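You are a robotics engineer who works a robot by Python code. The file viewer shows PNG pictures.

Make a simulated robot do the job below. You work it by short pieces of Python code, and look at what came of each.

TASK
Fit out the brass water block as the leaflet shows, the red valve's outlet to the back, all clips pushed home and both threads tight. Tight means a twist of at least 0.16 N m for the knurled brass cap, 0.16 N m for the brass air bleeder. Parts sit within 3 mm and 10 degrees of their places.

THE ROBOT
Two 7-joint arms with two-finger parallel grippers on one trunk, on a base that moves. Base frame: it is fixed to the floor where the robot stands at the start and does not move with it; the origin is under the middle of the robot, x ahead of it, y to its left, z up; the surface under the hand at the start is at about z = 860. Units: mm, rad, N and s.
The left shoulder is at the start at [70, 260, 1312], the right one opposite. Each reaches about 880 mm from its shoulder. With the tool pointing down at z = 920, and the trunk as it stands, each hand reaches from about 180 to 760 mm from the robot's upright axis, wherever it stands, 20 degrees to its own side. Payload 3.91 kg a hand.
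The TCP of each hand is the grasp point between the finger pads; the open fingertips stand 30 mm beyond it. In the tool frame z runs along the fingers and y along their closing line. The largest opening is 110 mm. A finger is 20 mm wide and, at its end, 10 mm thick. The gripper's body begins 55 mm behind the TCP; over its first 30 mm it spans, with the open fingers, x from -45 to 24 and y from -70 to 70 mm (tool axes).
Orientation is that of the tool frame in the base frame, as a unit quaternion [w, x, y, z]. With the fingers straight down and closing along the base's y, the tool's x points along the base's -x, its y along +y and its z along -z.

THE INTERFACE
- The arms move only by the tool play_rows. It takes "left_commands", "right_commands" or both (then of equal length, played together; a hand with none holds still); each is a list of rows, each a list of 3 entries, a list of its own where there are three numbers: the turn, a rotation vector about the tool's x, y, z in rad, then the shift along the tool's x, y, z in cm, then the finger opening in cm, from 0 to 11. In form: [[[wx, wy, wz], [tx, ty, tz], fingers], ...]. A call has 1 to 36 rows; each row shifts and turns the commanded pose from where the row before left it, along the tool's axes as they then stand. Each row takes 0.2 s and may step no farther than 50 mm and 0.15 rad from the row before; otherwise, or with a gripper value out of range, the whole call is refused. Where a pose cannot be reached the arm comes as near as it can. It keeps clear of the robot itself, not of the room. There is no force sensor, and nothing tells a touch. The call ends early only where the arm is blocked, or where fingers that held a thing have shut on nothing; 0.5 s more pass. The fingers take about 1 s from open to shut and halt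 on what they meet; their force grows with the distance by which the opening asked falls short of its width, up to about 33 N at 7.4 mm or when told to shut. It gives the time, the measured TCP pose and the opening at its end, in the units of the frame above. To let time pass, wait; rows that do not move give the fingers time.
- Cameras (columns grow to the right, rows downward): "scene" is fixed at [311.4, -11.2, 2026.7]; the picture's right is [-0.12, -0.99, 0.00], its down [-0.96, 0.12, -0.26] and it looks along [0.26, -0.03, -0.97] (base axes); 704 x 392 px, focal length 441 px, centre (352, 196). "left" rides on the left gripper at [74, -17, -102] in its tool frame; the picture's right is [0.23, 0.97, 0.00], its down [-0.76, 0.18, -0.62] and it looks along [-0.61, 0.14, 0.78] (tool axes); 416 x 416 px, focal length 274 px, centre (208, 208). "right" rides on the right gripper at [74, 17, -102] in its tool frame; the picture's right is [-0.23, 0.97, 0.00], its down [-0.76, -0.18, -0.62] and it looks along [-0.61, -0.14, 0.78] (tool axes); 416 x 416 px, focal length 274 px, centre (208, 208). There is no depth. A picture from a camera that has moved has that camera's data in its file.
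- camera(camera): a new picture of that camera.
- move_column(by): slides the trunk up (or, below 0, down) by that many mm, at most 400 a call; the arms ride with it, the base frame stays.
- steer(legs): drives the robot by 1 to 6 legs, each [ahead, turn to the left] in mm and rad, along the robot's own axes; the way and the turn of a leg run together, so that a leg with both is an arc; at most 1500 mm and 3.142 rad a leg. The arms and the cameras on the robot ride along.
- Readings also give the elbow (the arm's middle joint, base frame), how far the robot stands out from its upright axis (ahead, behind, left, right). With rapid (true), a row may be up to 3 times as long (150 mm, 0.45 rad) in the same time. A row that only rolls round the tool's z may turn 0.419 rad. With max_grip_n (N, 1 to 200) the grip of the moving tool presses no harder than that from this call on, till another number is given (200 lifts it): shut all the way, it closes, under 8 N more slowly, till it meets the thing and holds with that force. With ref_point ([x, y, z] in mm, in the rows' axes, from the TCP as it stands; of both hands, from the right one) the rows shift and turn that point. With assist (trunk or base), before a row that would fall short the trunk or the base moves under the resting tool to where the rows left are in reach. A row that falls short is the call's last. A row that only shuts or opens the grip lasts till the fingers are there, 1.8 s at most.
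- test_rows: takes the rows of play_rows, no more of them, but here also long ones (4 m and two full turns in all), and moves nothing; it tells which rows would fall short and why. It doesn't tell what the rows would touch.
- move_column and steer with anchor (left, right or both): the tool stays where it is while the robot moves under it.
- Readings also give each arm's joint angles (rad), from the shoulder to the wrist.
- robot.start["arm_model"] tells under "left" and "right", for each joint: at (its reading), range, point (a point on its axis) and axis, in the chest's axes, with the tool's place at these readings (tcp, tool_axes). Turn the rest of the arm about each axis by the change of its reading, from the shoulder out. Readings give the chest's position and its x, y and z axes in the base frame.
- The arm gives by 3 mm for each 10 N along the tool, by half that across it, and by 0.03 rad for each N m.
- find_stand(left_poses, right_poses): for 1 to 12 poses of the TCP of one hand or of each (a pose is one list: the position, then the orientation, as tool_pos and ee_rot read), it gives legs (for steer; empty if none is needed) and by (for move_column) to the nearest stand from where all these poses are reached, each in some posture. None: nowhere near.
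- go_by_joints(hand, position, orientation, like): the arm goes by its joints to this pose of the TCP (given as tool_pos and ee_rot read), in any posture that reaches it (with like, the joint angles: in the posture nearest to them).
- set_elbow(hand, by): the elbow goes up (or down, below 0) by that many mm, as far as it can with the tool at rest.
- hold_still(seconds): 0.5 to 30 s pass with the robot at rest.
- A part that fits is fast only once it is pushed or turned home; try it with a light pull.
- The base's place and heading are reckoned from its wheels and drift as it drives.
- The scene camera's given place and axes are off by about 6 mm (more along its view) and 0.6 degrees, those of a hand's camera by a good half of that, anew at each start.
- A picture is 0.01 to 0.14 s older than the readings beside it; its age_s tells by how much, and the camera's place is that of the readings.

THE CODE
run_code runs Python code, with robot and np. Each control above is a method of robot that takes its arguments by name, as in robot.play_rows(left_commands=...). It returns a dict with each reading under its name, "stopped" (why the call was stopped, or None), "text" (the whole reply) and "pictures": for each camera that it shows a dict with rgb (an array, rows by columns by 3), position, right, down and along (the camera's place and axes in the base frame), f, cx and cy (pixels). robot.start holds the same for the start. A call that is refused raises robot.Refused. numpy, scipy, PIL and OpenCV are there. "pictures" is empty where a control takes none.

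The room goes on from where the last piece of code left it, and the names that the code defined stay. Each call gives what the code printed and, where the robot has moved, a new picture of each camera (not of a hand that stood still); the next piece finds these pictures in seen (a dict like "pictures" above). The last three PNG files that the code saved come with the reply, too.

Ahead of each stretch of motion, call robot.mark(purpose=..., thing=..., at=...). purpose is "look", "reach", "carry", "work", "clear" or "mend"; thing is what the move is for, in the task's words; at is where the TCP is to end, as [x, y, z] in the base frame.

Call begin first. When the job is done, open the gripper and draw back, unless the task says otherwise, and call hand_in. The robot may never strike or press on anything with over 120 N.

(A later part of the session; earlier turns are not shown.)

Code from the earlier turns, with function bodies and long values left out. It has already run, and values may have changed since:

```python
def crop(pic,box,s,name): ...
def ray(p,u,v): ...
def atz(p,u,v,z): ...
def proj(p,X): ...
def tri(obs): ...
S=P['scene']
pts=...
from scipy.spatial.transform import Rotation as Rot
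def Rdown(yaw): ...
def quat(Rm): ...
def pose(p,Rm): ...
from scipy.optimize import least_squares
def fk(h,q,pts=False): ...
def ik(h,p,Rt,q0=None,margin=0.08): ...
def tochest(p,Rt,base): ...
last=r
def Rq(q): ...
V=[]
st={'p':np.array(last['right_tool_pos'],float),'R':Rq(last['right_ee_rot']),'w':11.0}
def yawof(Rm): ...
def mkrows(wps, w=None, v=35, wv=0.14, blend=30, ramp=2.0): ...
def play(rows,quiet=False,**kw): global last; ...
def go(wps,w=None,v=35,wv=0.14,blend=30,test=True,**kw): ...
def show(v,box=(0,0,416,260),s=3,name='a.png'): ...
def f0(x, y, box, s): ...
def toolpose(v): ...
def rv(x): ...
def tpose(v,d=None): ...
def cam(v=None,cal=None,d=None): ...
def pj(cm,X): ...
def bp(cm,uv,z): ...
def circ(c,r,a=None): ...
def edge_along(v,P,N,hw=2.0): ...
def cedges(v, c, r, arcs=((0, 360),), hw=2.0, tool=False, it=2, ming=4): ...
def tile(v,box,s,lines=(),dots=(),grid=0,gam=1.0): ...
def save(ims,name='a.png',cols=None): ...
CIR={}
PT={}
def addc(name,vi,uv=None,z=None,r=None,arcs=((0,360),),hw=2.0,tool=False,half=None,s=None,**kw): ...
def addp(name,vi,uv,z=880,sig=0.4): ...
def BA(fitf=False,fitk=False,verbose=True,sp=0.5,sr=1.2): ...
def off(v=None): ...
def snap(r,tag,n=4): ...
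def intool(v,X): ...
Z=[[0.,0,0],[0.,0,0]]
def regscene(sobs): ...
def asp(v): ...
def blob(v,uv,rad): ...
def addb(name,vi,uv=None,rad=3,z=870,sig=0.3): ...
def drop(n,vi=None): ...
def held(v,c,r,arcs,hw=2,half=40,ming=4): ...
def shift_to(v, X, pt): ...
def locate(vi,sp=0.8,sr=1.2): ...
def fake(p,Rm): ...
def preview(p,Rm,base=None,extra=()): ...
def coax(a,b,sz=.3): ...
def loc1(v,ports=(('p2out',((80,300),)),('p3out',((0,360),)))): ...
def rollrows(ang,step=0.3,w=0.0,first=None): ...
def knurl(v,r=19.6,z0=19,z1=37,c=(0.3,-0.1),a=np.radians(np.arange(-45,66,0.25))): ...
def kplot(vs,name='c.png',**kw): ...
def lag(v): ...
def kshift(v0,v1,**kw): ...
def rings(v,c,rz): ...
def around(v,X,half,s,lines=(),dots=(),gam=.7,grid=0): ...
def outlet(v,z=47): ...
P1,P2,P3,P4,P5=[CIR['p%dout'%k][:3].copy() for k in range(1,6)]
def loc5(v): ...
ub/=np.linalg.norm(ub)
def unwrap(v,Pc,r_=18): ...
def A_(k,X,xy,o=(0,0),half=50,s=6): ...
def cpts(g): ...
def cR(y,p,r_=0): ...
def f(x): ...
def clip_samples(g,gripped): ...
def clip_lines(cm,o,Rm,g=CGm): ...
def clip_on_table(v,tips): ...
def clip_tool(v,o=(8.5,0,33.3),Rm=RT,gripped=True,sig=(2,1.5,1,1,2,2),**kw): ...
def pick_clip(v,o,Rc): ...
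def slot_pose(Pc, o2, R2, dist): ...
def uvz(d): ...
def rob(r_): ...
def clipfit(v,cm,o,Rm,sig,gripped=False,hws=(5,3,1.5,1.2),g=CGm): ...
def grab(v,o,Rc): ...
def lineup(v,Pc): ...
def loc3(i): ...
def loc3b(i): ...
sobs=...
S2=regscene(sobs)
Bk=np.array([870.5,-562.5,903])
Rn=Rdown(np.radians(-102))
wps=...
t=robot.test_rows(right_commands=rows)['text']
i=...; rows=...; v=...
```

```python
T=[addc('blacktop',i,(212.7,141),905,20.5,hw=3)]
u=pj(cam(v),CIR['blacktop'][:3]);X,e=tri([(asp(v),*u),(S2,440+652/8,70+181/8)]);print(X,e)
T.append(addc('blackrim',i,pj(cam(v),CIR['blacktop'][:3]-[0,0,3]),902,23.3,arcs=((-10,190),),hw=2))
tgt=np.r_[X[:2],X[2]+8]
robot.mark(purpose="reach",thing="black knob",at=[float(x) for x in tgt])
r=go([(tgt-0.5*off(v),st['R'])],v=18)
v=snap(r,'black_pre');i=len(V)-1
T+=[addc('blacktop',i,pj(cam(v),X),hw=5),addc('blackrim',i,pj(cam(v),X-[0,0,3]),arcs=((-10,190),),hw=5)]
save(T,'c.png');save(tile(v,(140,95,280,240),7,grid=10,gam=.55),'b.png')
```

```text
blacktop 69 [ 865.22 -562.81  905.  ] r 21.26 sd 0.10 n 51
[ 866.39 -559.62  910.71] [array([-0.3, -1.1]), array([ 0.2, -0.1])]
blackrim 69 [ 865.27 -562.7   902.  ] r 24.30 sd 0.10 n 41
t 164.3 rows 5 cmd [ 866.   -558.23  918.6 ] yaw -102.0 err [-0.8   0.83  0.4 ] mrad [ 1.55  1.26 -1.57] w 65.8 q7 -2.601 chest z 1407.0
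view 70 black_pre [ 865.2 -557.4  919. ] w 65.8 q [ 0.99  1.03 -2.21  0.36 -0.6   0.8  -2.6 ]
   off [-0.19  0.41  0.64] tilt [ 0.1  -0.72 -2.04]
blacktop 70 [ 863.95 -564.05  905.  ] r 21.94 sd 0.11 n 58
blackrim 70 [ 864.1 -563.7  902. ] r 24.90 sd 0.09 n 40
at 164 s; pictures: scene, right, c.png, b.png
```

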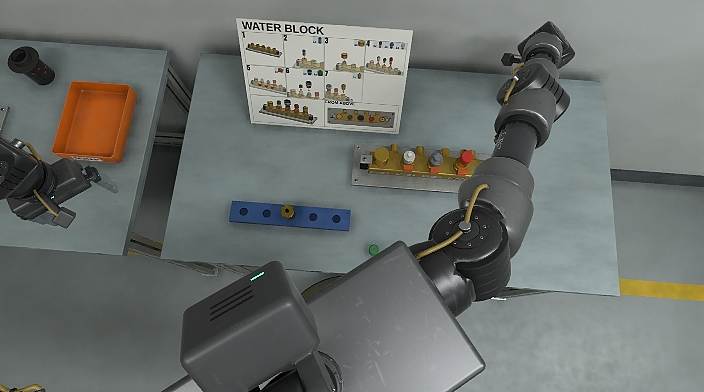

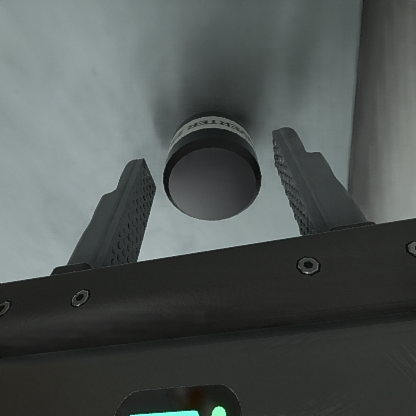

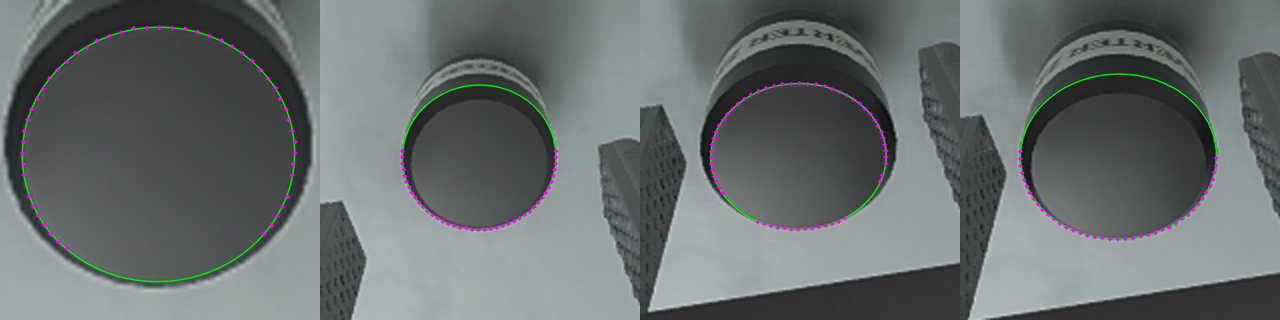

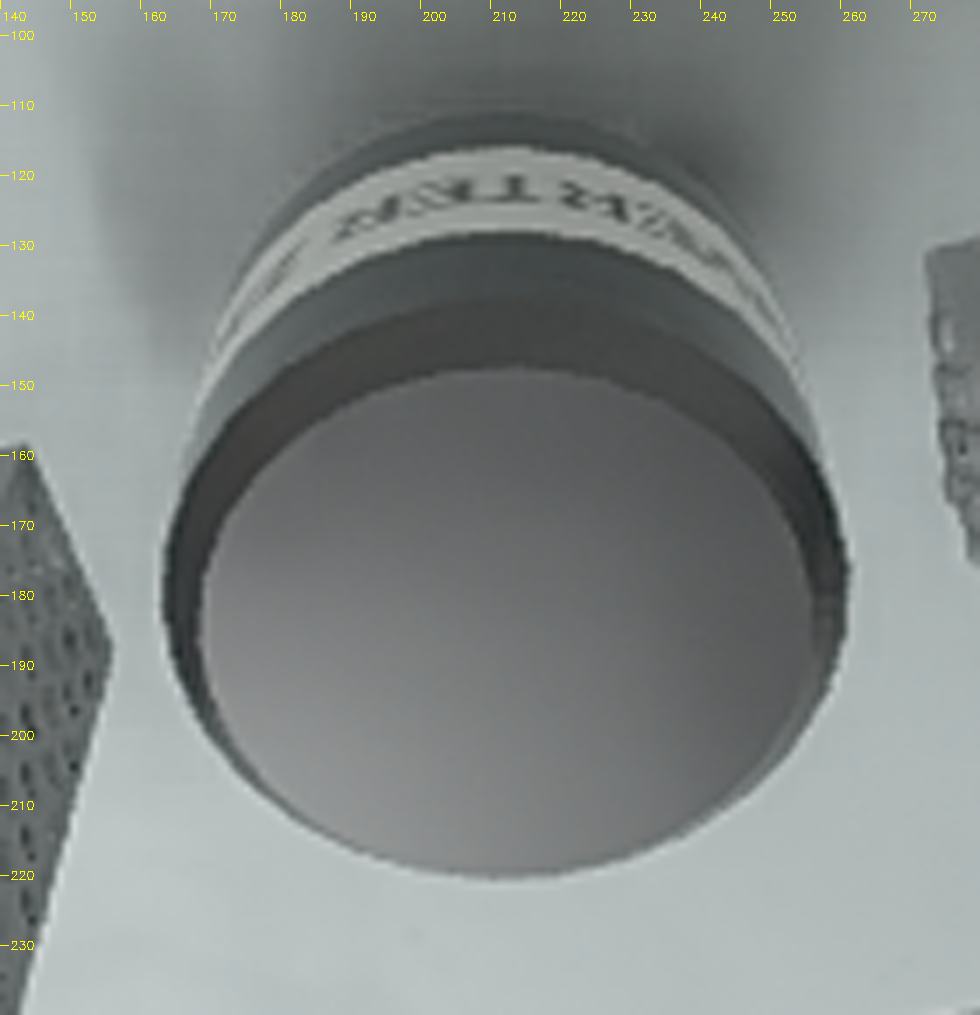

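```python
for z in (3.5,4.5,5.5):held(v,[0,0,z],20,((0,360),),hw=3)
r=play([Z+[0.0]])
v=snap(r,'black_grip');i=len(V)-1
for z in (3.5,4.5,5.5):held(v,[0,0,z],20,((0,360),),hw=3)
held(v,[0,0,7.5],23,((30,150),),hw=2)
def trings(rz,c=(0,0)): return [pj(cam(),circ([c[0],c[1],z],r_)) for r_,z in rz]
save(tile(v,(140,95,280,240),7,trings([(20,4.5),(23,7.5),(23,39.5),(17,59.5)]),grid=10,gam=.55),'b.png')
```

```text
held z 3.5 free [0.69 1.  ] r 19.89 fixed r [0.68 1.01] sd 0.10
held z 4.5 free [0.02 0.85] r 20.09 fixed r [0.08 0.86] sd 0.10
held z 5.5 free [-0.63  0.72] r 20.27 fixed r [-0.53  0.72] sd 0.11
t 165.3 rows 1 cmd [ 866.   -558.23  918.6 ] yaw -102.0 err [ 0.4   0.33 -0.2 ] mrad [ 3.11  2.52 -1.57] w 45.2 q7 -2.594 chest z 1407.0
view 71 black_grip [ 866.4 -557.9  918.4] w 45.2 q [ 0.99  1.03 -2.22  0.35 -0.6   0.81 -2.59]
   off [ 1.49 -0.48  0.33] tilt [ 1.84  1.66 -0.5 ]
held z 3.5 free [1.01 0.1 ] r 19.78 fixed r [0.97 0.08] sd 0.13
held z 4.5 free [ 0.34 -0.05] r 19.97 fixed r [ 0.34 -0.05] sd 0.11
held z 5.5 free [-0.33 -0.19] r 20.15 fixed r [-0.3  -0.19] sd 0.14
held z 7.5 free [ 0.64 -0.06] r 22.80 fixed r [ 0.86 -0.03] sd 0.11
at 165 s; pictures: scene, right, b.png
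```

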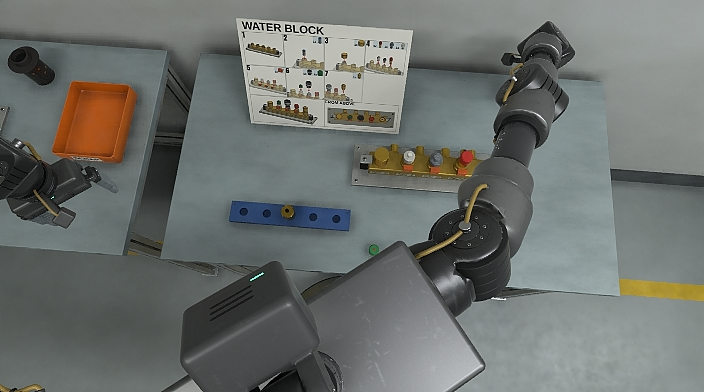

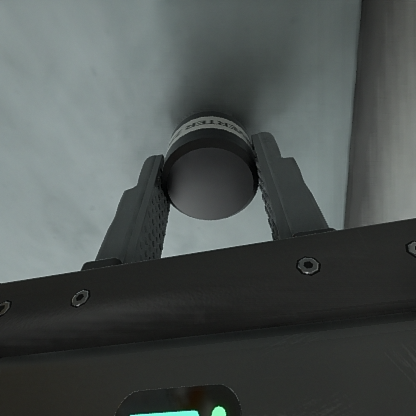

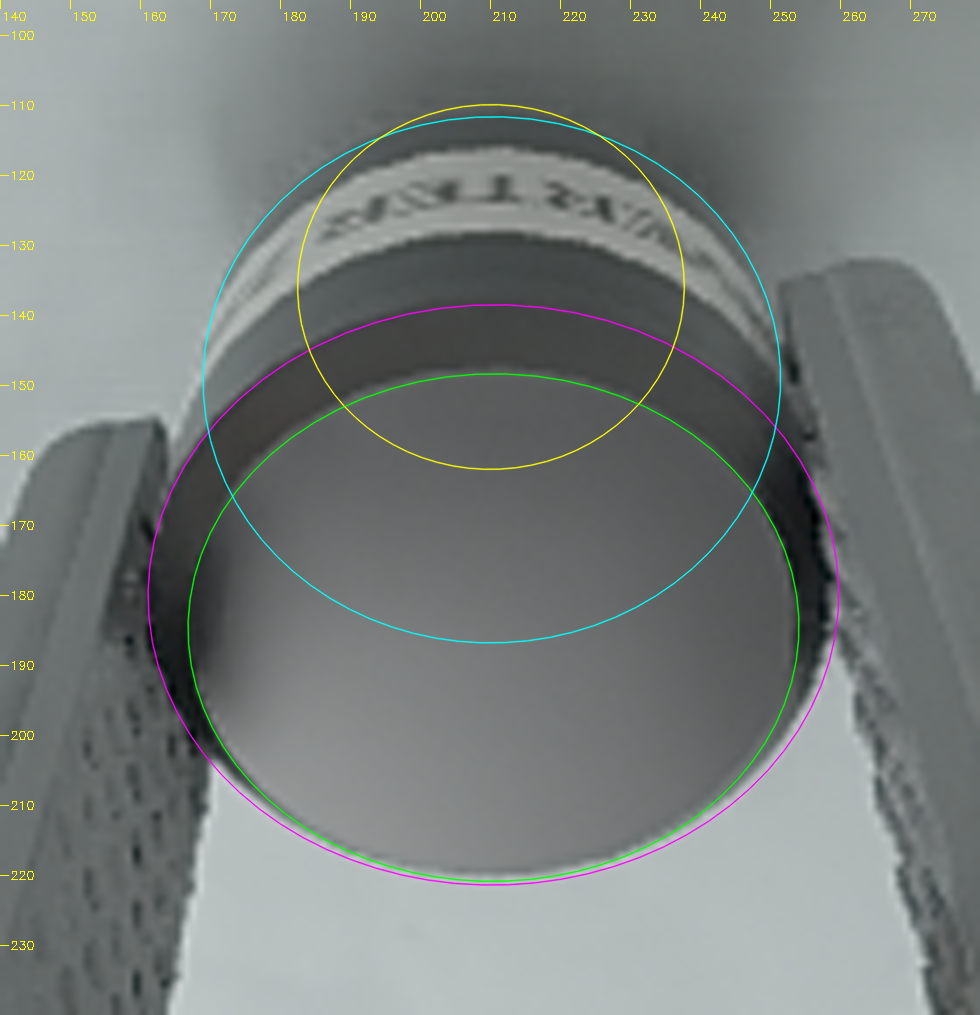

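```python
robot.mark(purpose="carry",thing="black knob",at=[float(P3[0]),float(P3[1]),1016.])
p=st['p'].copy();Rn=Rdown(np.radians(-135))
r=go([(p+[-6,6,70],st['R']),([815,-490,1060],st['R']),([P3[0]-.2,P3[1]+.5,1078],Rn),([P3[0]-.2,P3[1]+.5,1039],Rn)],blend=28,v=36)
v=snap(r,'black_over3');i=len(V)-1;show(v)
save(tile(v,(60,0,330,240),4,[pj(cam(v),circ(CIR[n][:3],CIR[n][3])) for n in('whitein','p2out','p3out','slot3','foot3')],gam=.7),'b.png')
held(v,[0,0,4.5],20,((0,360),),hw=3);
```

```text
t 168.9 rows 15 cmd [ 682.24 -277.72 1039.  ] yaw -135.0 err [-1.64 -2.78  1.  ] mrad [6.3  0.45 2.34] w 45.2 q7 -1.15 chest z 1408.1
view 72 black_over3 [ 680.6 -280.5 1040. ] w 45.2 q [ 1.53  1.43 -1.99  2.23 -1.2  -0.27 -1.15]
   off [-0.7  -2.45  0.76] tilt [4.32 0.92 0.23]
held z 4.5 free [ 0.51 -0.01] r 19.93 fixed r [ 0.54 -0.03] sd 0.12
at 169 s; pictures: scene, right, a.png, b.png
```

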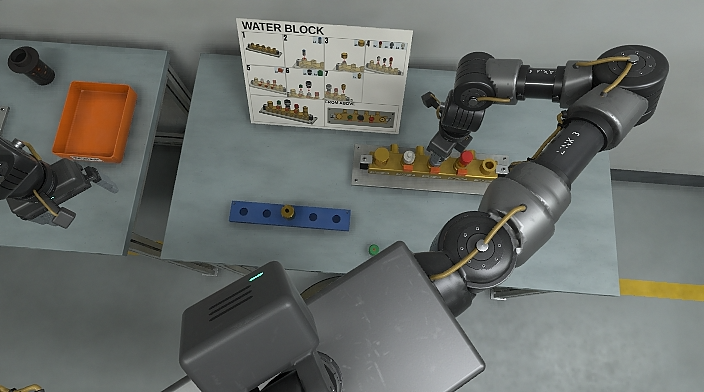

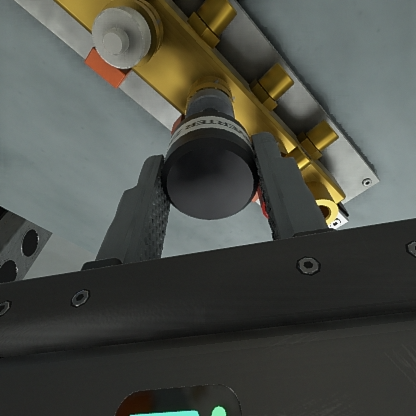

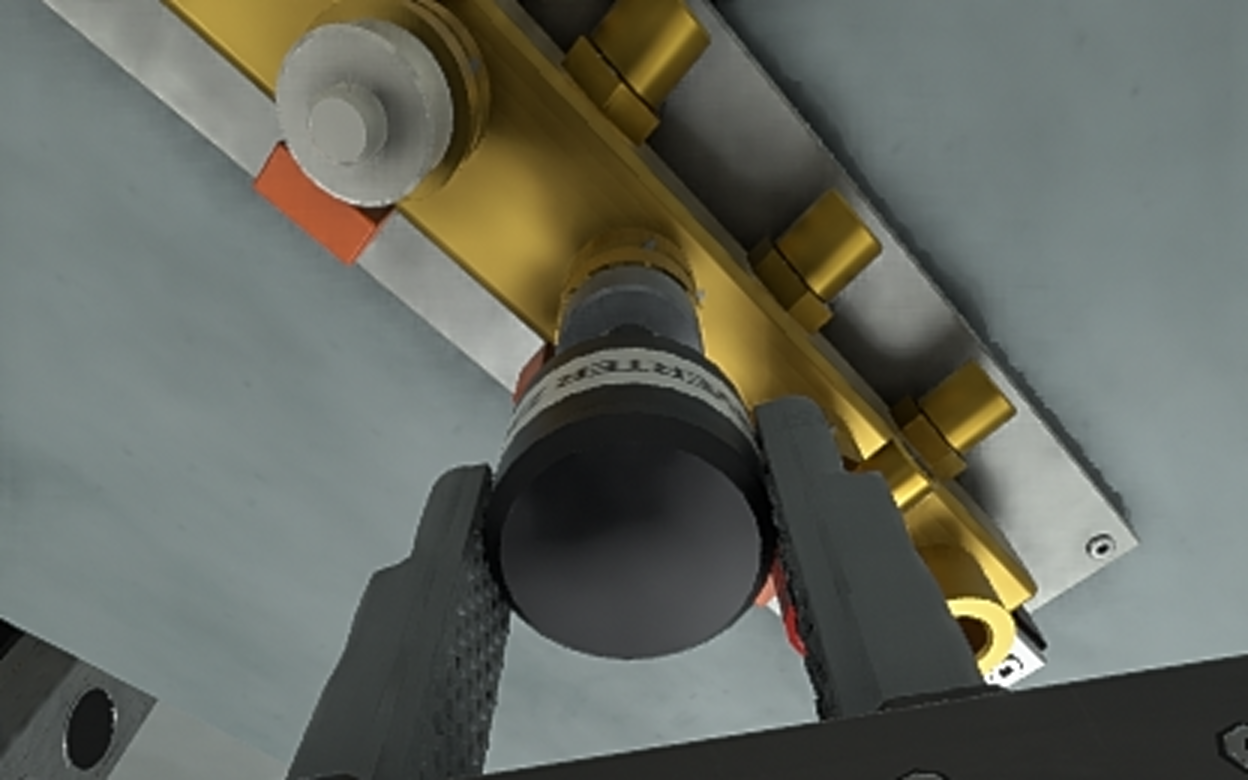

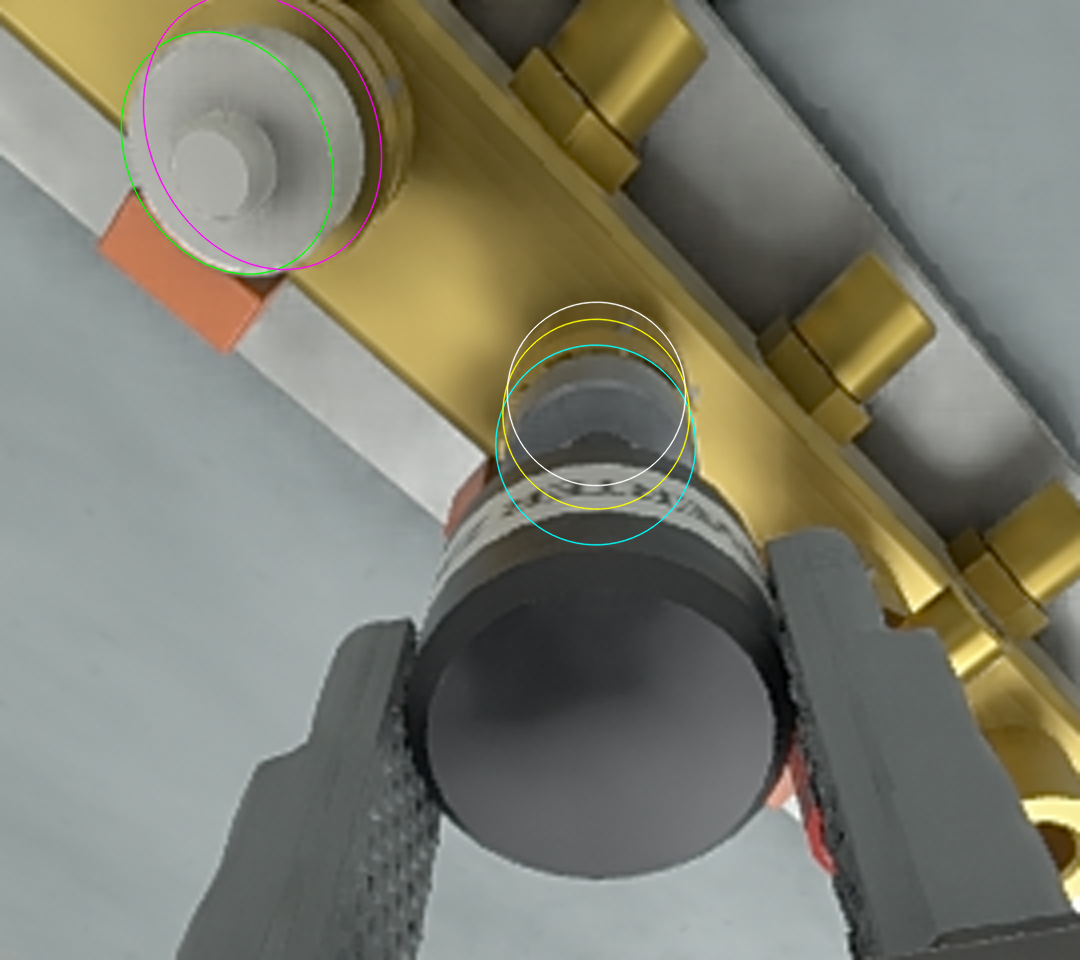

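```python
GS,e=tri([(asp(V[67]),145+342/7,55+722/7),(asp(V[61]),1227/3,317/3),(asp(V[66]),475/3,96/3),(asp(V[53]),43/3,565/3),(asp(V[43]),311.5/3,411/3)]);print('grey pin',GS,GS-P3,e)
WS,e=tri([(asp(V[61]),145+327/7,55+696/7),(asp(V[67]),55/3,587/3),(asp(V[60]),510/3,187/3),(asp(V[38]),242/3,419/3)]);print('white stem',WS,WS-P2,e)
def locb(i):
    addc('p2out',i,arcs=((-60,50),),hw=3,ming=1.5);addc('slot2',i,arcs=((-50,30),),hw=2,ming=1.5);addb('sBR',i,rad=2.6);addc('p5out',i,arcs=((-90,30),),hw=2);locate(i)
locb(i)
tip=[0.5,0,59.2]
d=shift_to(v,GS,tip);print(d)
r=go([(st['p']+[.7*d[0],.7*d[1],-8],st['R'])],v=6,test=False)
v=snap(r,'black_close');i=len(V)-1;locb(i);d=shift_to(v,GS,tip);print(d,off(v))
save(tile(v,(60,0,270,150),5,[pj(cam(v),circ(CIR[n][:3],CIR[n][3])) for n in('whitein','p2out','p3out')],gam=.7),'b.png')
```

```text
grey pin [ 682.71 -278.56  972.99] [ 0.27 -0.34 31.72] [array([ 0.6, -1.3]), array([ 0.2, -0.2]), array([-0.5,  0.6]), array([ 0.2, -0.1]), array([-0.4,  0.6])]
white stem [ 696.4  -209.67  974.54] [ 0.5  -0.17 33.14] [array([ 0.3, -0.3]), array([ 0. , -0.1]), array([-0.7, -0.1]), array([0.1, 0.3])]
p2out 72 [ 696.36 -210.45  941.4 ] r 17.90 sd 0.07 n 18
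slot2 72 [ 695.49 -209.59  924.1 ] r 18.04 sd 0.07 n 13
sBR 72 [367.59 183.09] [0.17 0.5 ]
p5out 72 [ 655.19 -416.64  940.88] r 18.23 sd 0.16 n 18
located 72 [ 681.27 -279.52 1039.24] off [-0.97 -1.8   0.24] d [-0.28  0.65 -0.52 -0.93 -1.57 -0.15] cost 79.5
[ 1.05  0.41 -7.05]
t 170.1 rows 4 cmd [ 682.97 -277.43 1031.  ] yaw -135.0 err [-1.07 -1.37  0.4 ] mrad [6.31 0.45 3.11] w 45.2 q7 -1.164 chest z 1408.1
view 73 black_close [ 681.9 -278.8 1031.4] w 45.2 q [ 1.51  1.41 -1.99  2.21 -1.18 -0.29 -1.16]
   off [-0.42 -1.96  0.75] tilt [5.87 0.39 3.24]
p2out 73 [ 694.98 -209.46  941.4 ] r 18.43 sd 0.08 n 20
slot2 73 [ 694.48 -209.26  924.1 ] r 17.88 sd 0.06 n 13
sBR 73 [369.94 188.56] [-0.12  0.38]
p5out 73 [ 655.25 -416.39  940.88] r 17.76 sd 0.19 n 21
located 73 [ 683.18 -279.05 1031.14] off [ 0.21 -1.62  0.14] d [ 0.62  0.33 -0.61 -1.57 -1.61 -2.88] cost 97.9
[-0.9  -0.11  1.05] [ 0.21 -1.62  0.14]
at 170 s; pictures: scene, right, b.png
```

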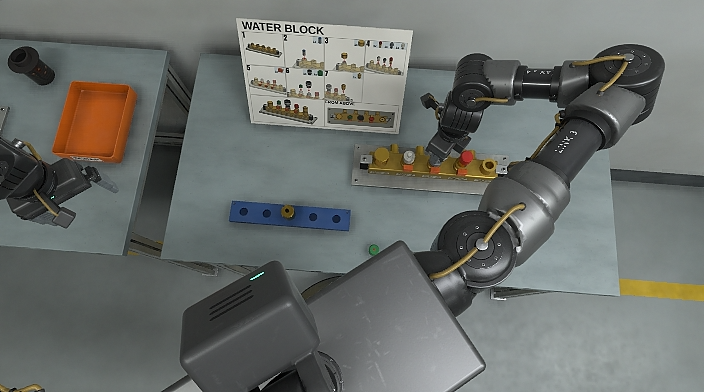

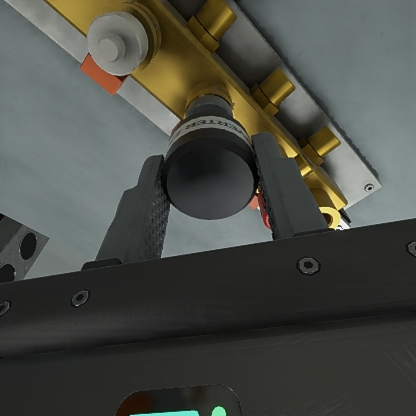

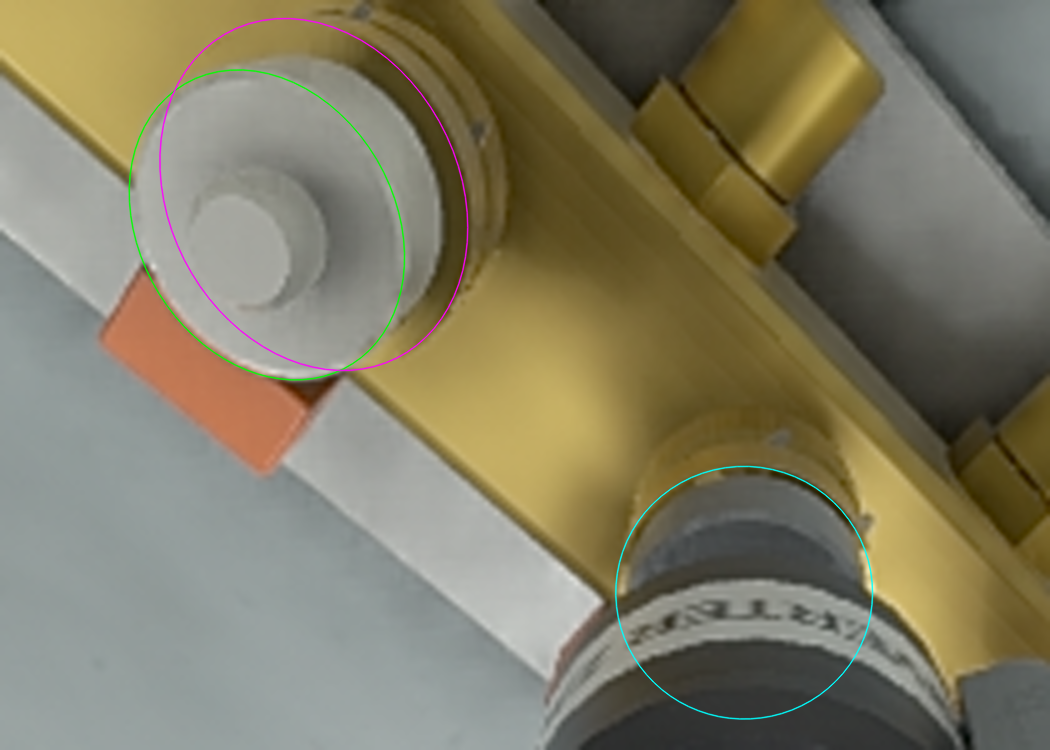

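```python
drop('slot2',72);drop('slot2',73);v['d']=np.zeros(6)
CIR['greybot']=np.r_[P3+[0.1,-0.1,0.4],17];CIR['whitebot']=np.r_[P2+[0.15,0,0.4],14.5];PT['wstem']=WS
addp('wstem',i,(108.1,50.3))
def locb(i):
    T=[addc('p2out',i,arcs=((-50,10),),hw=2,ming=2),addc('whitebot',i,arcs=((-80,10),),hw=2.5,ming=2)];addb('sBR',i,rad=2.6);addc('p5out',i,arcs=((-90,30),),hw=2);locate(i);return T
T=locb(i)+[addc('greybot',i,arcs=((205,335),),hw=1.5,ming=2)];locate(i);save(T,'c.png')
d=shift_to(v,GS,tip);print(d,off(v));d[2]=0
if np.linalg.norm(d)<1.2:
    p=st['p']+0.8*d+[0,-.2,0]
    r=go([([p[0],p[1],1028.5],st['R']),([p[0],p[1],1013],st['R'])],v=4,test=False)
    v=snap(r,'black_on');i=len(V)-1;locb(i);print(intool(v,GS));held(v,[0,0,4.5],20,((0,360),),hw=3)
    save(tile(v,(60,0,290,230),4,gam=.7),'b.png')
```

```text
p2out 73 [ 695.35 -209.75  941.4 ] r 17.99 sd 0.06 n 10
whitebot 73 [ 695.31 -209.85  941.8 ] r 14.51 sd 0.06 n 16
sBR 73 [369.94 188.56] [-0.12  0.38]
p5out 73 [ 655.25 -416.39  940.88] r 17.76 sd 0.19 n 21
located 73 [ 683.14 -278.93 1031.43] off [ 0.16 -1.5   0.43] d [ 0.58  0.46 -0.32 -0.53  0.08 -1.18] cost 11.0
greybot 73 [ 682.47 -278.35  941.67] r 16.93 sd 0.08 n 26
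located 73 [ 683.19 -278.84 1031.42] off [ 0.22 -1.41  0.42] d [ 0.63  0.54 -0.33 -0.78  0.1  -1.2 ] cost 14.2
[-0.81 -0.37  0.77] [ 0.22 -1.41  0.42]
t 171.6 rows 7 cmd [ 682.33 -277.93 1013.  ] yaw -135.0 err [-1.63 -1.37  5.8 ] mrad [ 5.99 -4.01  3.11] w 45.2 q7 -1.196 chest z 1407.6
view 74 black_on [ 680.7 -279.3 1018.8] w 45.2 q [ 1.47  1.4  -2.    2.19 -1.12 -0.31 -1.2 ]
   off [-0.47 -1.12  5.45] tilt [ 5.73 -3.1   1.11]
p2out 74 [ 695.8  -209.68  941.4 ] r 17.92 sd 0.06 n 10
whitebot 74 [ 695.56 -209.62  941.8 ] r 14.67 sd 0.06 n 15
sBR 74 [375.84 195.52] [-0.42  0.74]
p5out 74 [ 654.65 -416.64  940.88] r 18.03 sd 0.09 n 18
located 74 [ 682.13 -278.75 1017.74] off [-0.2  -0.82  4.74] d [ 0.27  0.3  -0.71 -0.12 -0.38  1.36] cost 8.6
[ 0.26  0.34 44.74]
held z 4.5 free [ 0.53 -0.01] r 19.95 fixed r [ 0.53 -0.03] sd 0.12
at 172 s; pictures: scene, right, c.png, b.png
```

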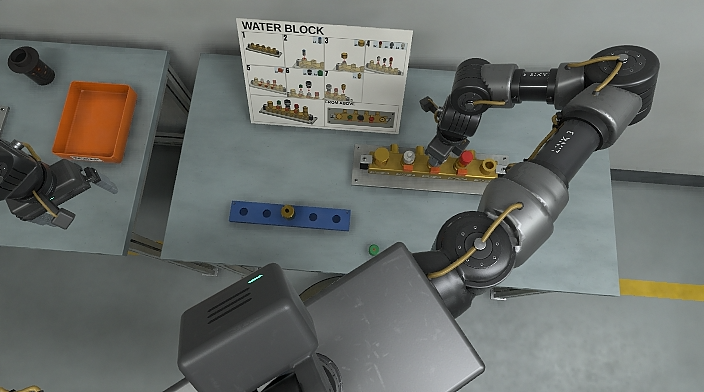

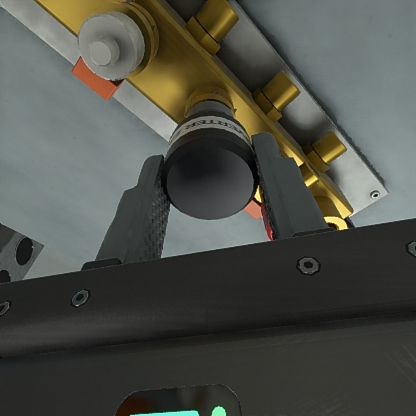

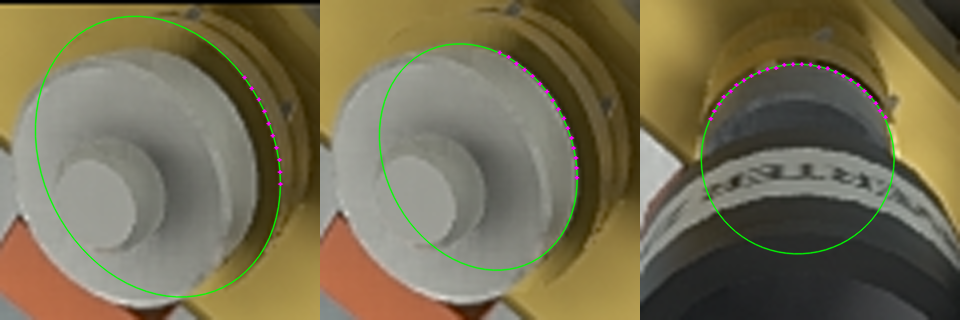

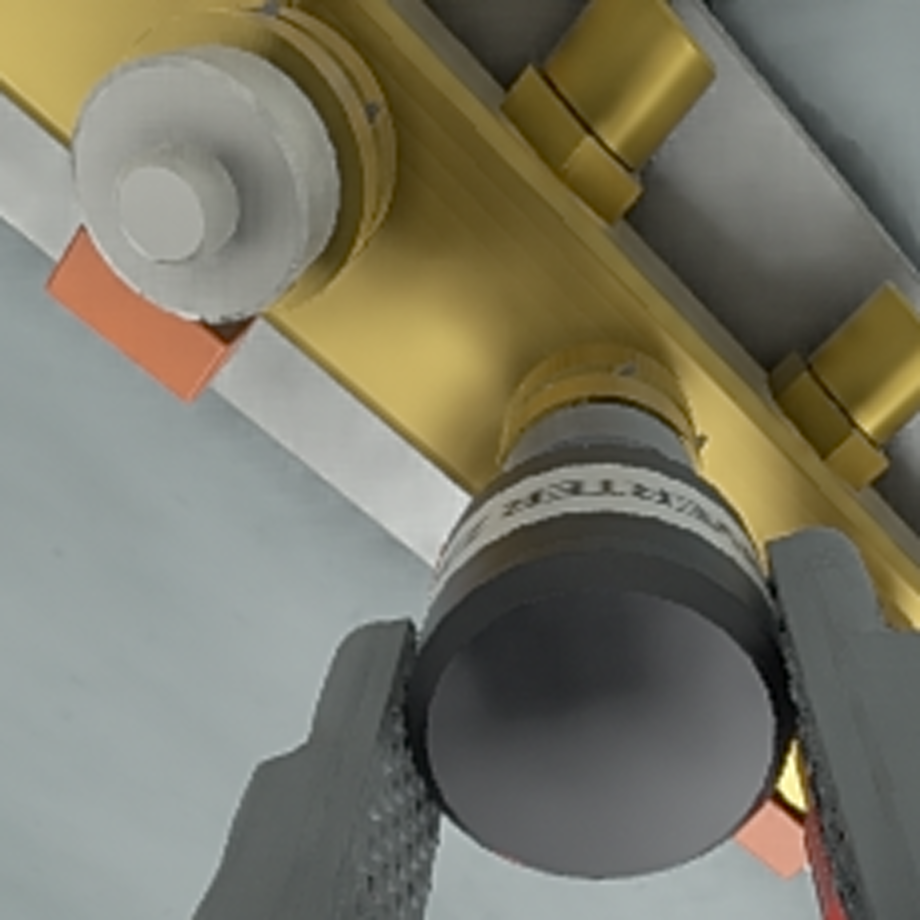

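```python
robot.mark(purpose="work",thing="black knob",at=[float(P3[0]),float(P3[1]),1016.])
r=go([([p[0],p[1]-.3,1006.5],st['R'])],v=5,test=False)
v=snap(r,'black_press');i=len(V)-1;locb(i);print(intool(v,GS));held(v,[0,0,4.5],20,((0,360),),hw=3)
zs=tpose(v)[0][2]
if zs<1016.9:
    r=go([([p[0],p[1]-.3,zs+1.6],st['R'])],v=8,test=False)
    v=snap(r,'black_pull');i=len(V)-1;locb(i);print(intool(v,GS));held(v,[0,0,4.5],20,((0,360),),hw=3)
save([tile(V[k],(165,75,255,150),5,gam=.7) for k in (-3,-2,-1)],'b.png')
```

```text
t 172.5 rows 3 cmd [ 682.33 -278.23 1006.5 ] yaw -135.0 err [-1.63 -0.67 12.2 ] mrad [ 3.38 -2.93  3.11] w 45.2 q7 -1.194 chest z 1409.2
view 75 black_press [ 680.7 -278.9 1018.7] w 45.2 q [ 1.46  1.4  -2.    2.18 -1.12 -0.31 -1.19]
   off [-0.78 -0.63 11.89] tilt [ 2.45 -3.38  2.89]
p2out 75 [ 695.17 -209.81  941.4 ] r 17.98 sd 0.06 n 10
whitebot 75 [ 695.01 -209.64  941.8 ] r 14.75 sd 0.05 n 15
sBR 75 [375.3  195.14] [-0.45  0.73]
p5out 75 [ 653.29 -416.58  940.88] r 19.36 sd 0.17 n 18
located 75 [ 682.13 -278.48 1017.82] off [-0.19 -0.25 11.32] d [ 0.59  0.38 -0.58 -0.3  -0.44 -0.79] cost 15.3
[ 0.16  0.41 44.83]
held z 4.5 free [ 0.54 -0.01] r 19.95 fixed r [ 0.55 -0.02] sd 0.11
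at 173 s; pictures: scene, b.png
```

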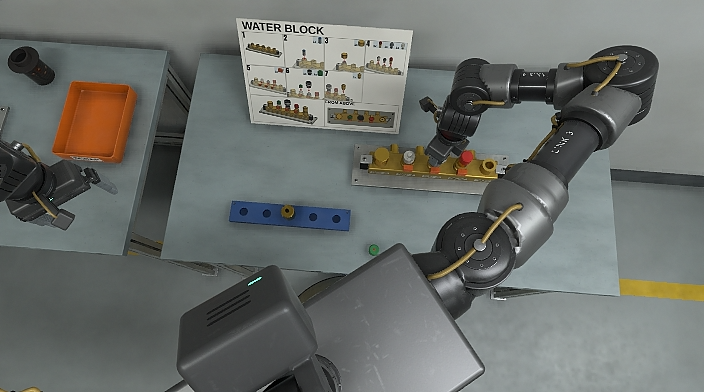

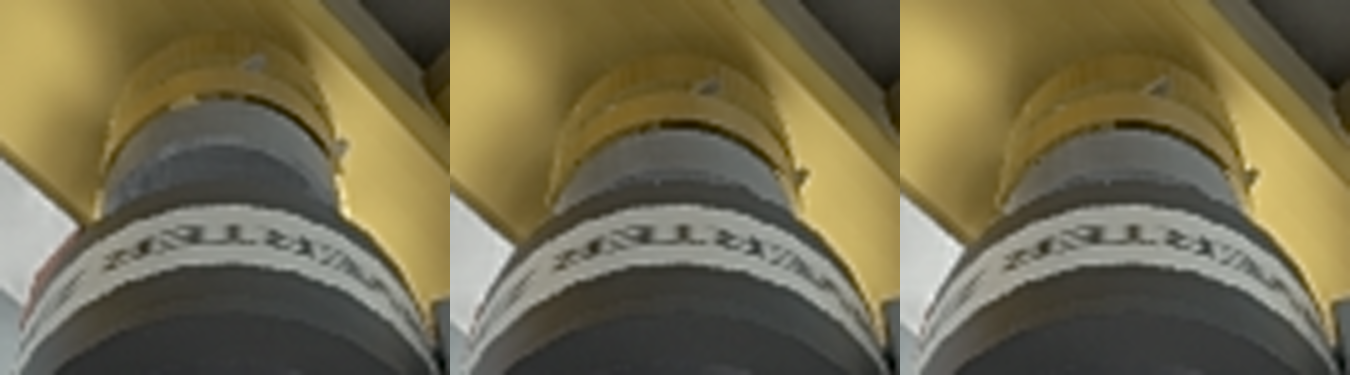

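```python
for z in (956,957,958,959):
    o_=[]
    for k,arcs in ((67,((200,340),)),(61,((150,290),)),(53,((250,350),))):
        E,c,r_,s_=cedges(V[k],np.r_[P3[:2]+[.15,-.2],957.5],16,arcs,2.0,ming=2);X=bp(cam(V[k]),E,z);o_.append(np.hypot(*(X[:,:2]-P3[:2]-[.15,-.2]).T).mean())
    print(z,np.array(o_))
r=go([([p[0],p[1]-.3,zs+2.6],st['R'])],v=8,test=False)
v=snap(r,'black_pull');i=len(V)-1;locb(i);print(intool(v,GS));held(v,[0,0,4.5],20,((0,360),),hw=3)
save([tile(V[k],(165,75,255,150),5,gam=.7) for k in (-2,-1)],'b.png')
```

```text
956 [15.63 15.62 14.98]
957 [15.84 16.   15.67]
958 [16.04 16.39 16.37]
959 [16.25 16.79 17.08]
t 173.7 rows 4 cmd [ 682.33 -278.23 1020.42] yaw -135.0 err [-1.23 -1.57 -1.52] mrad [8.16 1.21 3.11] w 45.2 q7 -1.194 chest z 1407.8
view 76 black_pull [ 681.1 -279.8 1018.9] w 45.2 q [ 1.46  1.41 -2.    2.19 -1.12 -0.31 -1.19]
   off [-0.05 -1.98 -2.21] tilt [9.92 1.95 3.72]
p2out 76 [ 695.45 -210.37  941.4 ] r 18.10 sd 0.04 n 10
whitebot 76 [ 695.54 -210.44  941.8 ] r 14.49 sd 0.06 n 15
sBR 76 [376.53 196.02] [0.29 0.69]
p5out 76 [ 655.04 -417.01  940.88] r 18.06 sd 0.14 n 19
located 76 [ 682.62 -279.21 1017.92] off [ 0.3  -0.98 -2.5 ] d [ 0.35  1.   -0.29 -0.19 -0.24 -0.74] cost 8.1
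[ 0.27 -0.04 44.93]
held z 4.5 free [ 0.52 -0.02] r 19.96 fixed r [ 0.51 -0.04] sd 0.14
at 174 s; pictures: scene, left, b.png
```

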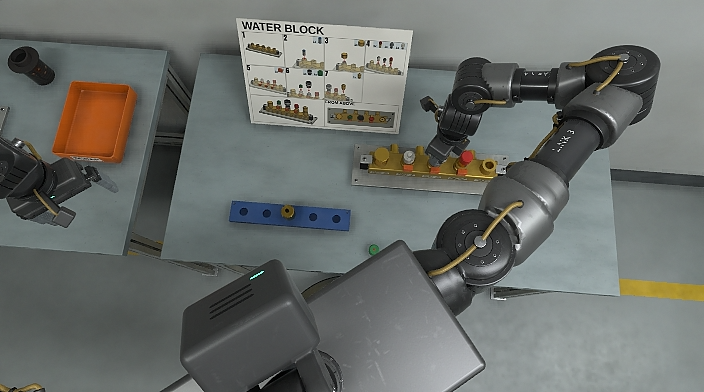

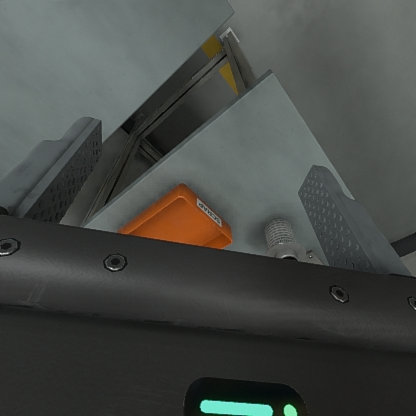

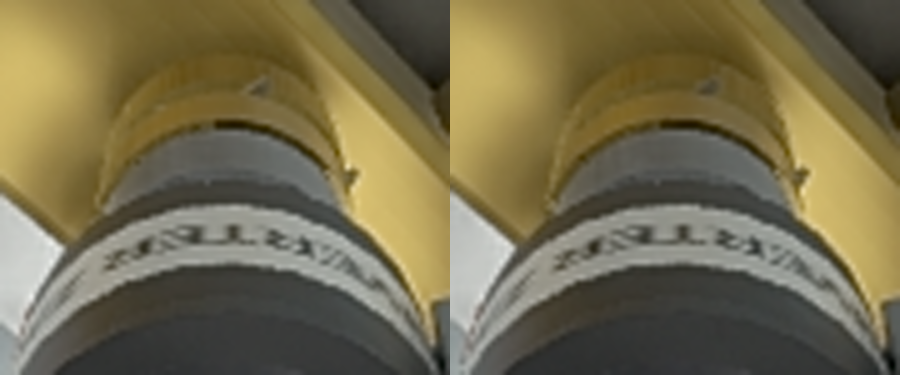

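```python
Gn=np.array([479.5,-95.0,882.]);Rn=Rdown(np.radians(-150))
wps=[(st['p']+[0,0,52],st['R']),([540,-150,985],Rn),([Gn[0]+.3,Gn[1]+.3,940],Rn),([Gn[0]+.3,Gn[1]+.3,895.5],Rn)]
rows=mkrows(wps,4.6,34,0.14,24);t=robot.test_rows(right_commands=rows)['text'];print(len(rows),t)
if 'every row' in t:
    robot.mark(purpose="clear",thing="black knob",at=[float(x) for x in wps[0][0]])
    r=play(mkrows([(st['p']+[0,0,-1.5],st['R'])],w=6.2,v=8)+[Z+[6.2]],quiet=True)
    robot.mark(purpose="reach",thing="green knob",at=[float(Gn[0]),float(Gn[1]),895.5])
    rows=mkrows(wps,4.6,34,0.14,24)
    for k in range(4): rows[k][2]=6.2
    r=play(rows)
    v=snap(r,'green_pre');i=len(V)-1
    save(tile(v,(150,105,270,215),8,rings(v,Gn,[(13.5,880),(13.5,859.7)]),grid=10,gam=.7),'b.png');print(intool(v,Gn))
```

```text
14 every row is in reach
t 177.4 rows 14 cmd [479.8 -94.7 895.5] yaw -150.0 err [ 96.9 -88.3 112.3] mrad [ 2.83  4.9  66.78] w 45.9 q7 -0.342 chest z 1407.0
view 77 green_pre [ 576.7 -183.  1007.8] w 45.9 q [ 1.63  0.85 -2.56  2.51 -0.85 -0.68 -0.34]
   off [ 97.27 -88.97 112.53] tilt [ 4.31  5.19 66.64]
[ -31.44 -127.16  126.91]
at 177 s; pictures: scene, right, b.png
```

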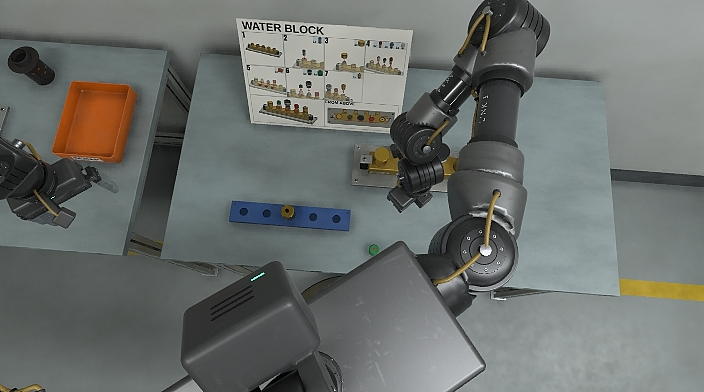

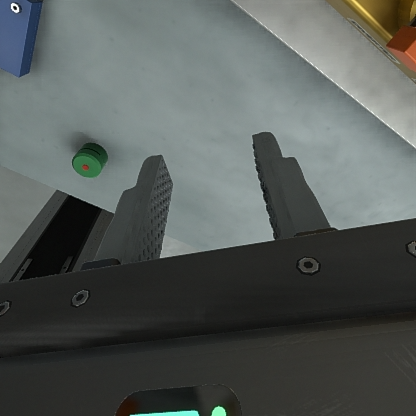

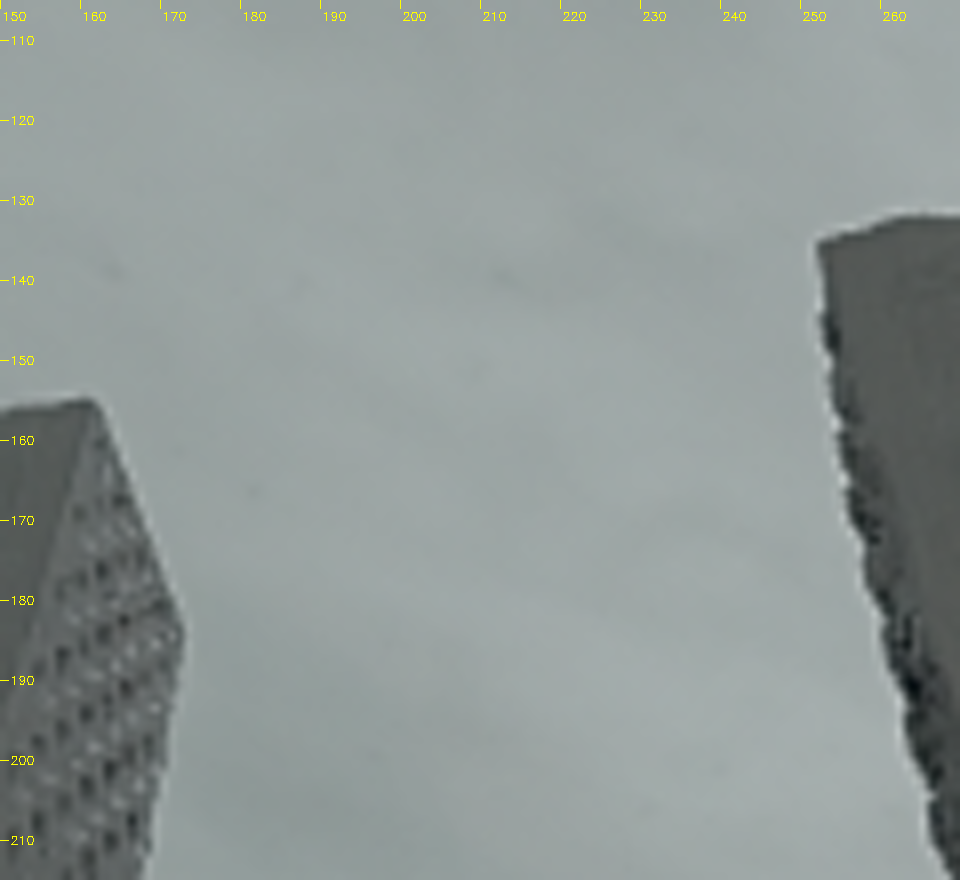

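```python
print(r['text'])
# replay my rows to find the commanded poses
p_=st['p'].copy();R_=st['R'].copy();tr=[]
for wv,t,w in rows[::-1]:
    tr.append((p_.copy(),R_.copy()));R_=R_@Rot.from_rotvec(wv).as_matrix().T;p_=p_-R_@np.array(t)*10
tr=tr[::-1]
for k,(a_,b_) in enumerate(tr):print(k+1,a_,round(np.degrees(yawof(b_)),2))
print(np.degrees(yawof(tpose(v)[1])))
print(tri([(asp(V[27]),45.7,267),(asp(V[43]),69.5,266.6),(asp(v),86,167.2)]))
```

```text
time: 177.4
left_tool_pos: [580.8, 463.4, 1231.9]
left_ee_rot: [0.001, -0.223, 0.975, 0.0]
left_width: 109.9
left_joint angles: [1.908, 0.552, -1.808, 1.738, -1.468, 0.272, 2.737]
left_elbow: [367.8, 571.6, 1514.0]
right_tool_pos: [576.7, -183.0, 1007.8]
right_ee_rot: [-0.002, 0.957, 0.291, -0.002]
right_width: 45.9
right_joint angles: [1.632, 0.852, -2.562, 2.508, -0.846, -0.675, -0.342]
right_elbow: [737.1, -324.6, 1394.7]
right hand out of reach, approached as far as the arm can: row 8 (row 8: joint 3, 4 at its end (1 is at the shoulder); short by 23.0 mm and 0.035 rad)
right joints allow a turn about the tool's z of: [3.316, -2.618]
trunk travel left (down, up): [-917.0, 23.0]
robot x, y, heading: [203.1, 15.6, 0.453]
stands out: [585.0, 284.0, 505.0, 614.0]
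chest position: [205.0, 11.8, 1407.0]
chest axes: [[0.9, 0.4358, 0.0001], [-0.4358, 0.9, 0.0004], [0.0001, -0.0004, 1.0]]
1 [ 682.33 -278.23 1030.08] -135.0
2 [ 682.22 -278.13 1052.17] -135.0
3 [ 672.44 -269.32 1065.19] -135.96
4 [ 650.58 -249.62 1052.92] -138.35
5 [ 627.94 -229.23 1039.01] -140.73
6 [ 605.31 -208.84 1025.11] -143.12
7 [ 582.67 -188.44 1011.21] -145.5
8 [ 560.03 -168.05  997.3 ] -147.89
9 [ 537.65 -147.79  982.86] -150.0
10 [ 515.91 -127.87  966.99] -150.0
11 [ 494.28 -108.    950.8 ] -150.0
12 [480.71 -95.54 927.93] -150.0
13 [479.8  -94.7  906.66] -150.0
14 [479.8 -94.7 895.5] -150.0
-146.18130151853387
(array([479.63, -95.24, 883.25]), [array([ 0.4, -0.2]), array([-0. ,  0.2]), array([-0.3, -0. ])])
at 177 s; pictures: none, as the robot has not moved
```

```python
base=(205,11.8,0.451,1407)
def selfmotion(p,Rt,q0):
    pc,Rc_=tochest(p,Rt,base);q=np.array(q0,float)
    for q3 in (-2.56,-2.4,-2.2,-2.0,-1.8,-1.6):
        def f(x):
            qq=np.r_[x[:2],q3,x[2:]];a,b=fk('right',qq);return np.r_[a-pc,200*Rot.from_matrix(b@Rc_.T).as_rotvec()]
        s=least_squares(f,np.r_[q[:2],q[3:]]);q=np.r_[s.x[:2],q3,s.x[2:]];print('   ',q,'elbow z %.0f'%(fk('right',q,True)[2][3][2]+1407),'%.1f'%np.linalg.norm(s.fun))
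for pp in ([576.7,-183,1007.8],[565,-172,955],[520,-132,935],[480,-95,930],[480,-95,895]):
    print(pp);selfmotion(pp,Rdown(np.radians(-146)),v['q'])
```

```text
[576.7, -183, 1007.8]
    [ 1.63  0.85 -2.56  2.51 -0.85 -0.68 -0.34] elbow z 1396 0.0
    [ 1.54  0.91 -2.4   2.51 -0.99 -0.67 -0.31] elbow z 1377 0.0
    [ 1.42  0.97 -2.2   2.52 -1.15 -0.65 -0.28] elbow z 1355 0.0
    [ 1.29  1.01 -2.    2.53 -1.28 -0.62 -0.25] elbow z 1333 0.0
    [ 1.16  1.03 -1.8   2.54 -1.4  -0.6  -0.23] elbow z 1311 0.0
    [ 1.01  1.04 -1.6   2.54 -1.51 -0.58 -0.22] elbow z 1291 0.0
[565, -172, 955]
    [ 1.45  0.77 -2.56  2.38 -0.72 -0.76 -0.41] elbow z 1348 0.0
    [ 1.37  0.84 -2.4   2.38 -0.87 -0.76 -0.4 ] elbow z 1332 0.0
    [ 1.25  0.9  -2.2   2.39 -1.03 -0.75 -0.38] elbow z 1311 0.0
    [ 1.13  0.95 -2.    2.39 -1.16 -0.74 -0.37] elbow z 1291 0.0
    [ 0.99  0.97 -1.8   2.39 -1.29 -0.74 -0.36] elbow z 1271 0.0
    [ 0.85  0.98 -1.6   2.39 -1.41 -0.73 -0.36] elbow z 1251 0.0
[520, -132, 935]
    [ 1.34  0.48 -2.56  2.38 -0.78 -0.89 -0.08] elbow z 1303 0.0
    [ 1.26  0.56 -2.4   2.39 -0.96 -0.88 -0.06] elbow z 1284 0.0
    [ 1.15  0.64 -2.2   2.39 -1.15 -0.87 -0.04] elbow z 1259 0.0
    [ 1.02  0.7  -2.    2.39 -1.33 -0.86 -0.03] elbow z 1235 0.0
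    [ 0.89  0.73 -1.8   2.4  -1.49 -0.85 -0.02] elbow z 1211 0.0
    [ 0.75  0.74 -1.6   2.4  -1.65 -0.83 -0.01] elbow z 1188 0.0
[480, -95, 930]
    [ 1.28  0.19 -2.56  2.39 -0.93 -0.92  0.32] elbow z 1275 0.0
    [ 1.2   0.28 -2.4   2.4  -1.14 -0.91  0.35] elbow z 1252 0.0
    [ 1.08  0.38 -2.2   2.4  -1.37 -0.9   0.37] elbow z 1221 0.0
    [ 0.95  0.44 -2.    2.41 -1.59 -0.88  0.39] elbow z 1191 0.0
    [ 0.81  0.49 -1.8   2.41 -1.78 -0.86  0.39] elbow z 1163 0.0
    [ 0.68  0.5  -1.6   2.42 -1.96 -0.85  0.39] elbow z 1136 0.0
[480, -95, 895]
    [ 1.21  0.24 -2.56  2.27 -0.82 -0.92  0.12] elbow z 1253 0.0
    [ 1.13  0.34 -2.4   2.27 -1.   -0.92  0.11] elbow z 1232 0.0
    [ 1.02  0.44 -2.2   2.27 -1.2  -0.93  0.1 ] elbow z 1207 0.0
    [ 0.89  0.51 -2.    2.27 -1.38 -0.94  0.09] elbow z 1182 0.0
    [ 0.76  0.55 -1.8   2.27 -1.56 -0.94  0.08] elbow z 1157 0.0
    [ 0.63  0.56 -1.6   2.26 -1.73 -0.95  0.08] elbow z 1134 0.0
at 177 s; pictures: none, as the robot has not moved
```

```python
def play(rows,quiet=False,**kw):
    global last
    assert len(rows)<=36
    r=robot.play_rows(right_commands=rows,**kw);last=r
    for wv,t,w in rows:
        st['p']=st['p']+st['R']@np.array(t)*10;st['R']=st['R']@Rot.from_rotvec(wv).as_matrix();st['w']=w
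    e=np.array(r['right_tool_pos'])-st['p'];er=Rot.from_matrix(Rq(r['right_ee_rot'])@st['R'].T).as_rotvec()
    if not quiet: print('t',r['time'],'rows',len(rows),'cmd',st['p'],'yaw %.1f'%np.degrees(yawof(st['R'])),'err',e,'mrad',er*1000,'w',r['right_width'],'q7',r['right_joint angles'][6],'chest z',r['chest position'][2])
    if r['stopped'] or 'out of reach' in r['text']: raise Exception(r['text'])
    return r
st['p']=tpose(v)[0]-[0,-.5,0];st['R']=tpose(v)[1].copy()
Gn=np.array([479.6,-95.2,883.2])
robot.mark(purpose="reach",thing="green knob",at=[float(Gn[0]),float(Gn[1]),895.5])
Rn=Rdown(np.radians(-148))
r=go([([566,-173,958],Rn),([Gn[0],Gn[1],932],Rn)],v=26,blend=20)
v=snap(r,'green_over');i=len(V)-1
save(tile(v,(150,85,270,195),8,rings(v,Gn,[(13.5,880),(13.5,859.7)]),grid=10,gam=.7),'b.png');print(intool(v,Gn))
```

```text
t 180.2 rows 9 cmd [479.6 -95.2 932. ] yaw -148.0 err [-1.9  2.1 -1.7] mrad [ 1.1  -3.85 -1.08] w 45.9 q7 0.419 chest z 1406.8
view 78 green_over [477.7 -93.1 930.3] w 45.9 q [ 1.15  0.31 -2.32  2.4  -1.25 -0.91  0.42]
   off [-0.63  1.31 -1.63] tilt [ 0.09 -1.67 -0.38]
[-0.23  1.41 47.17]
at 180 s; pictures: scene, right, b.png
```

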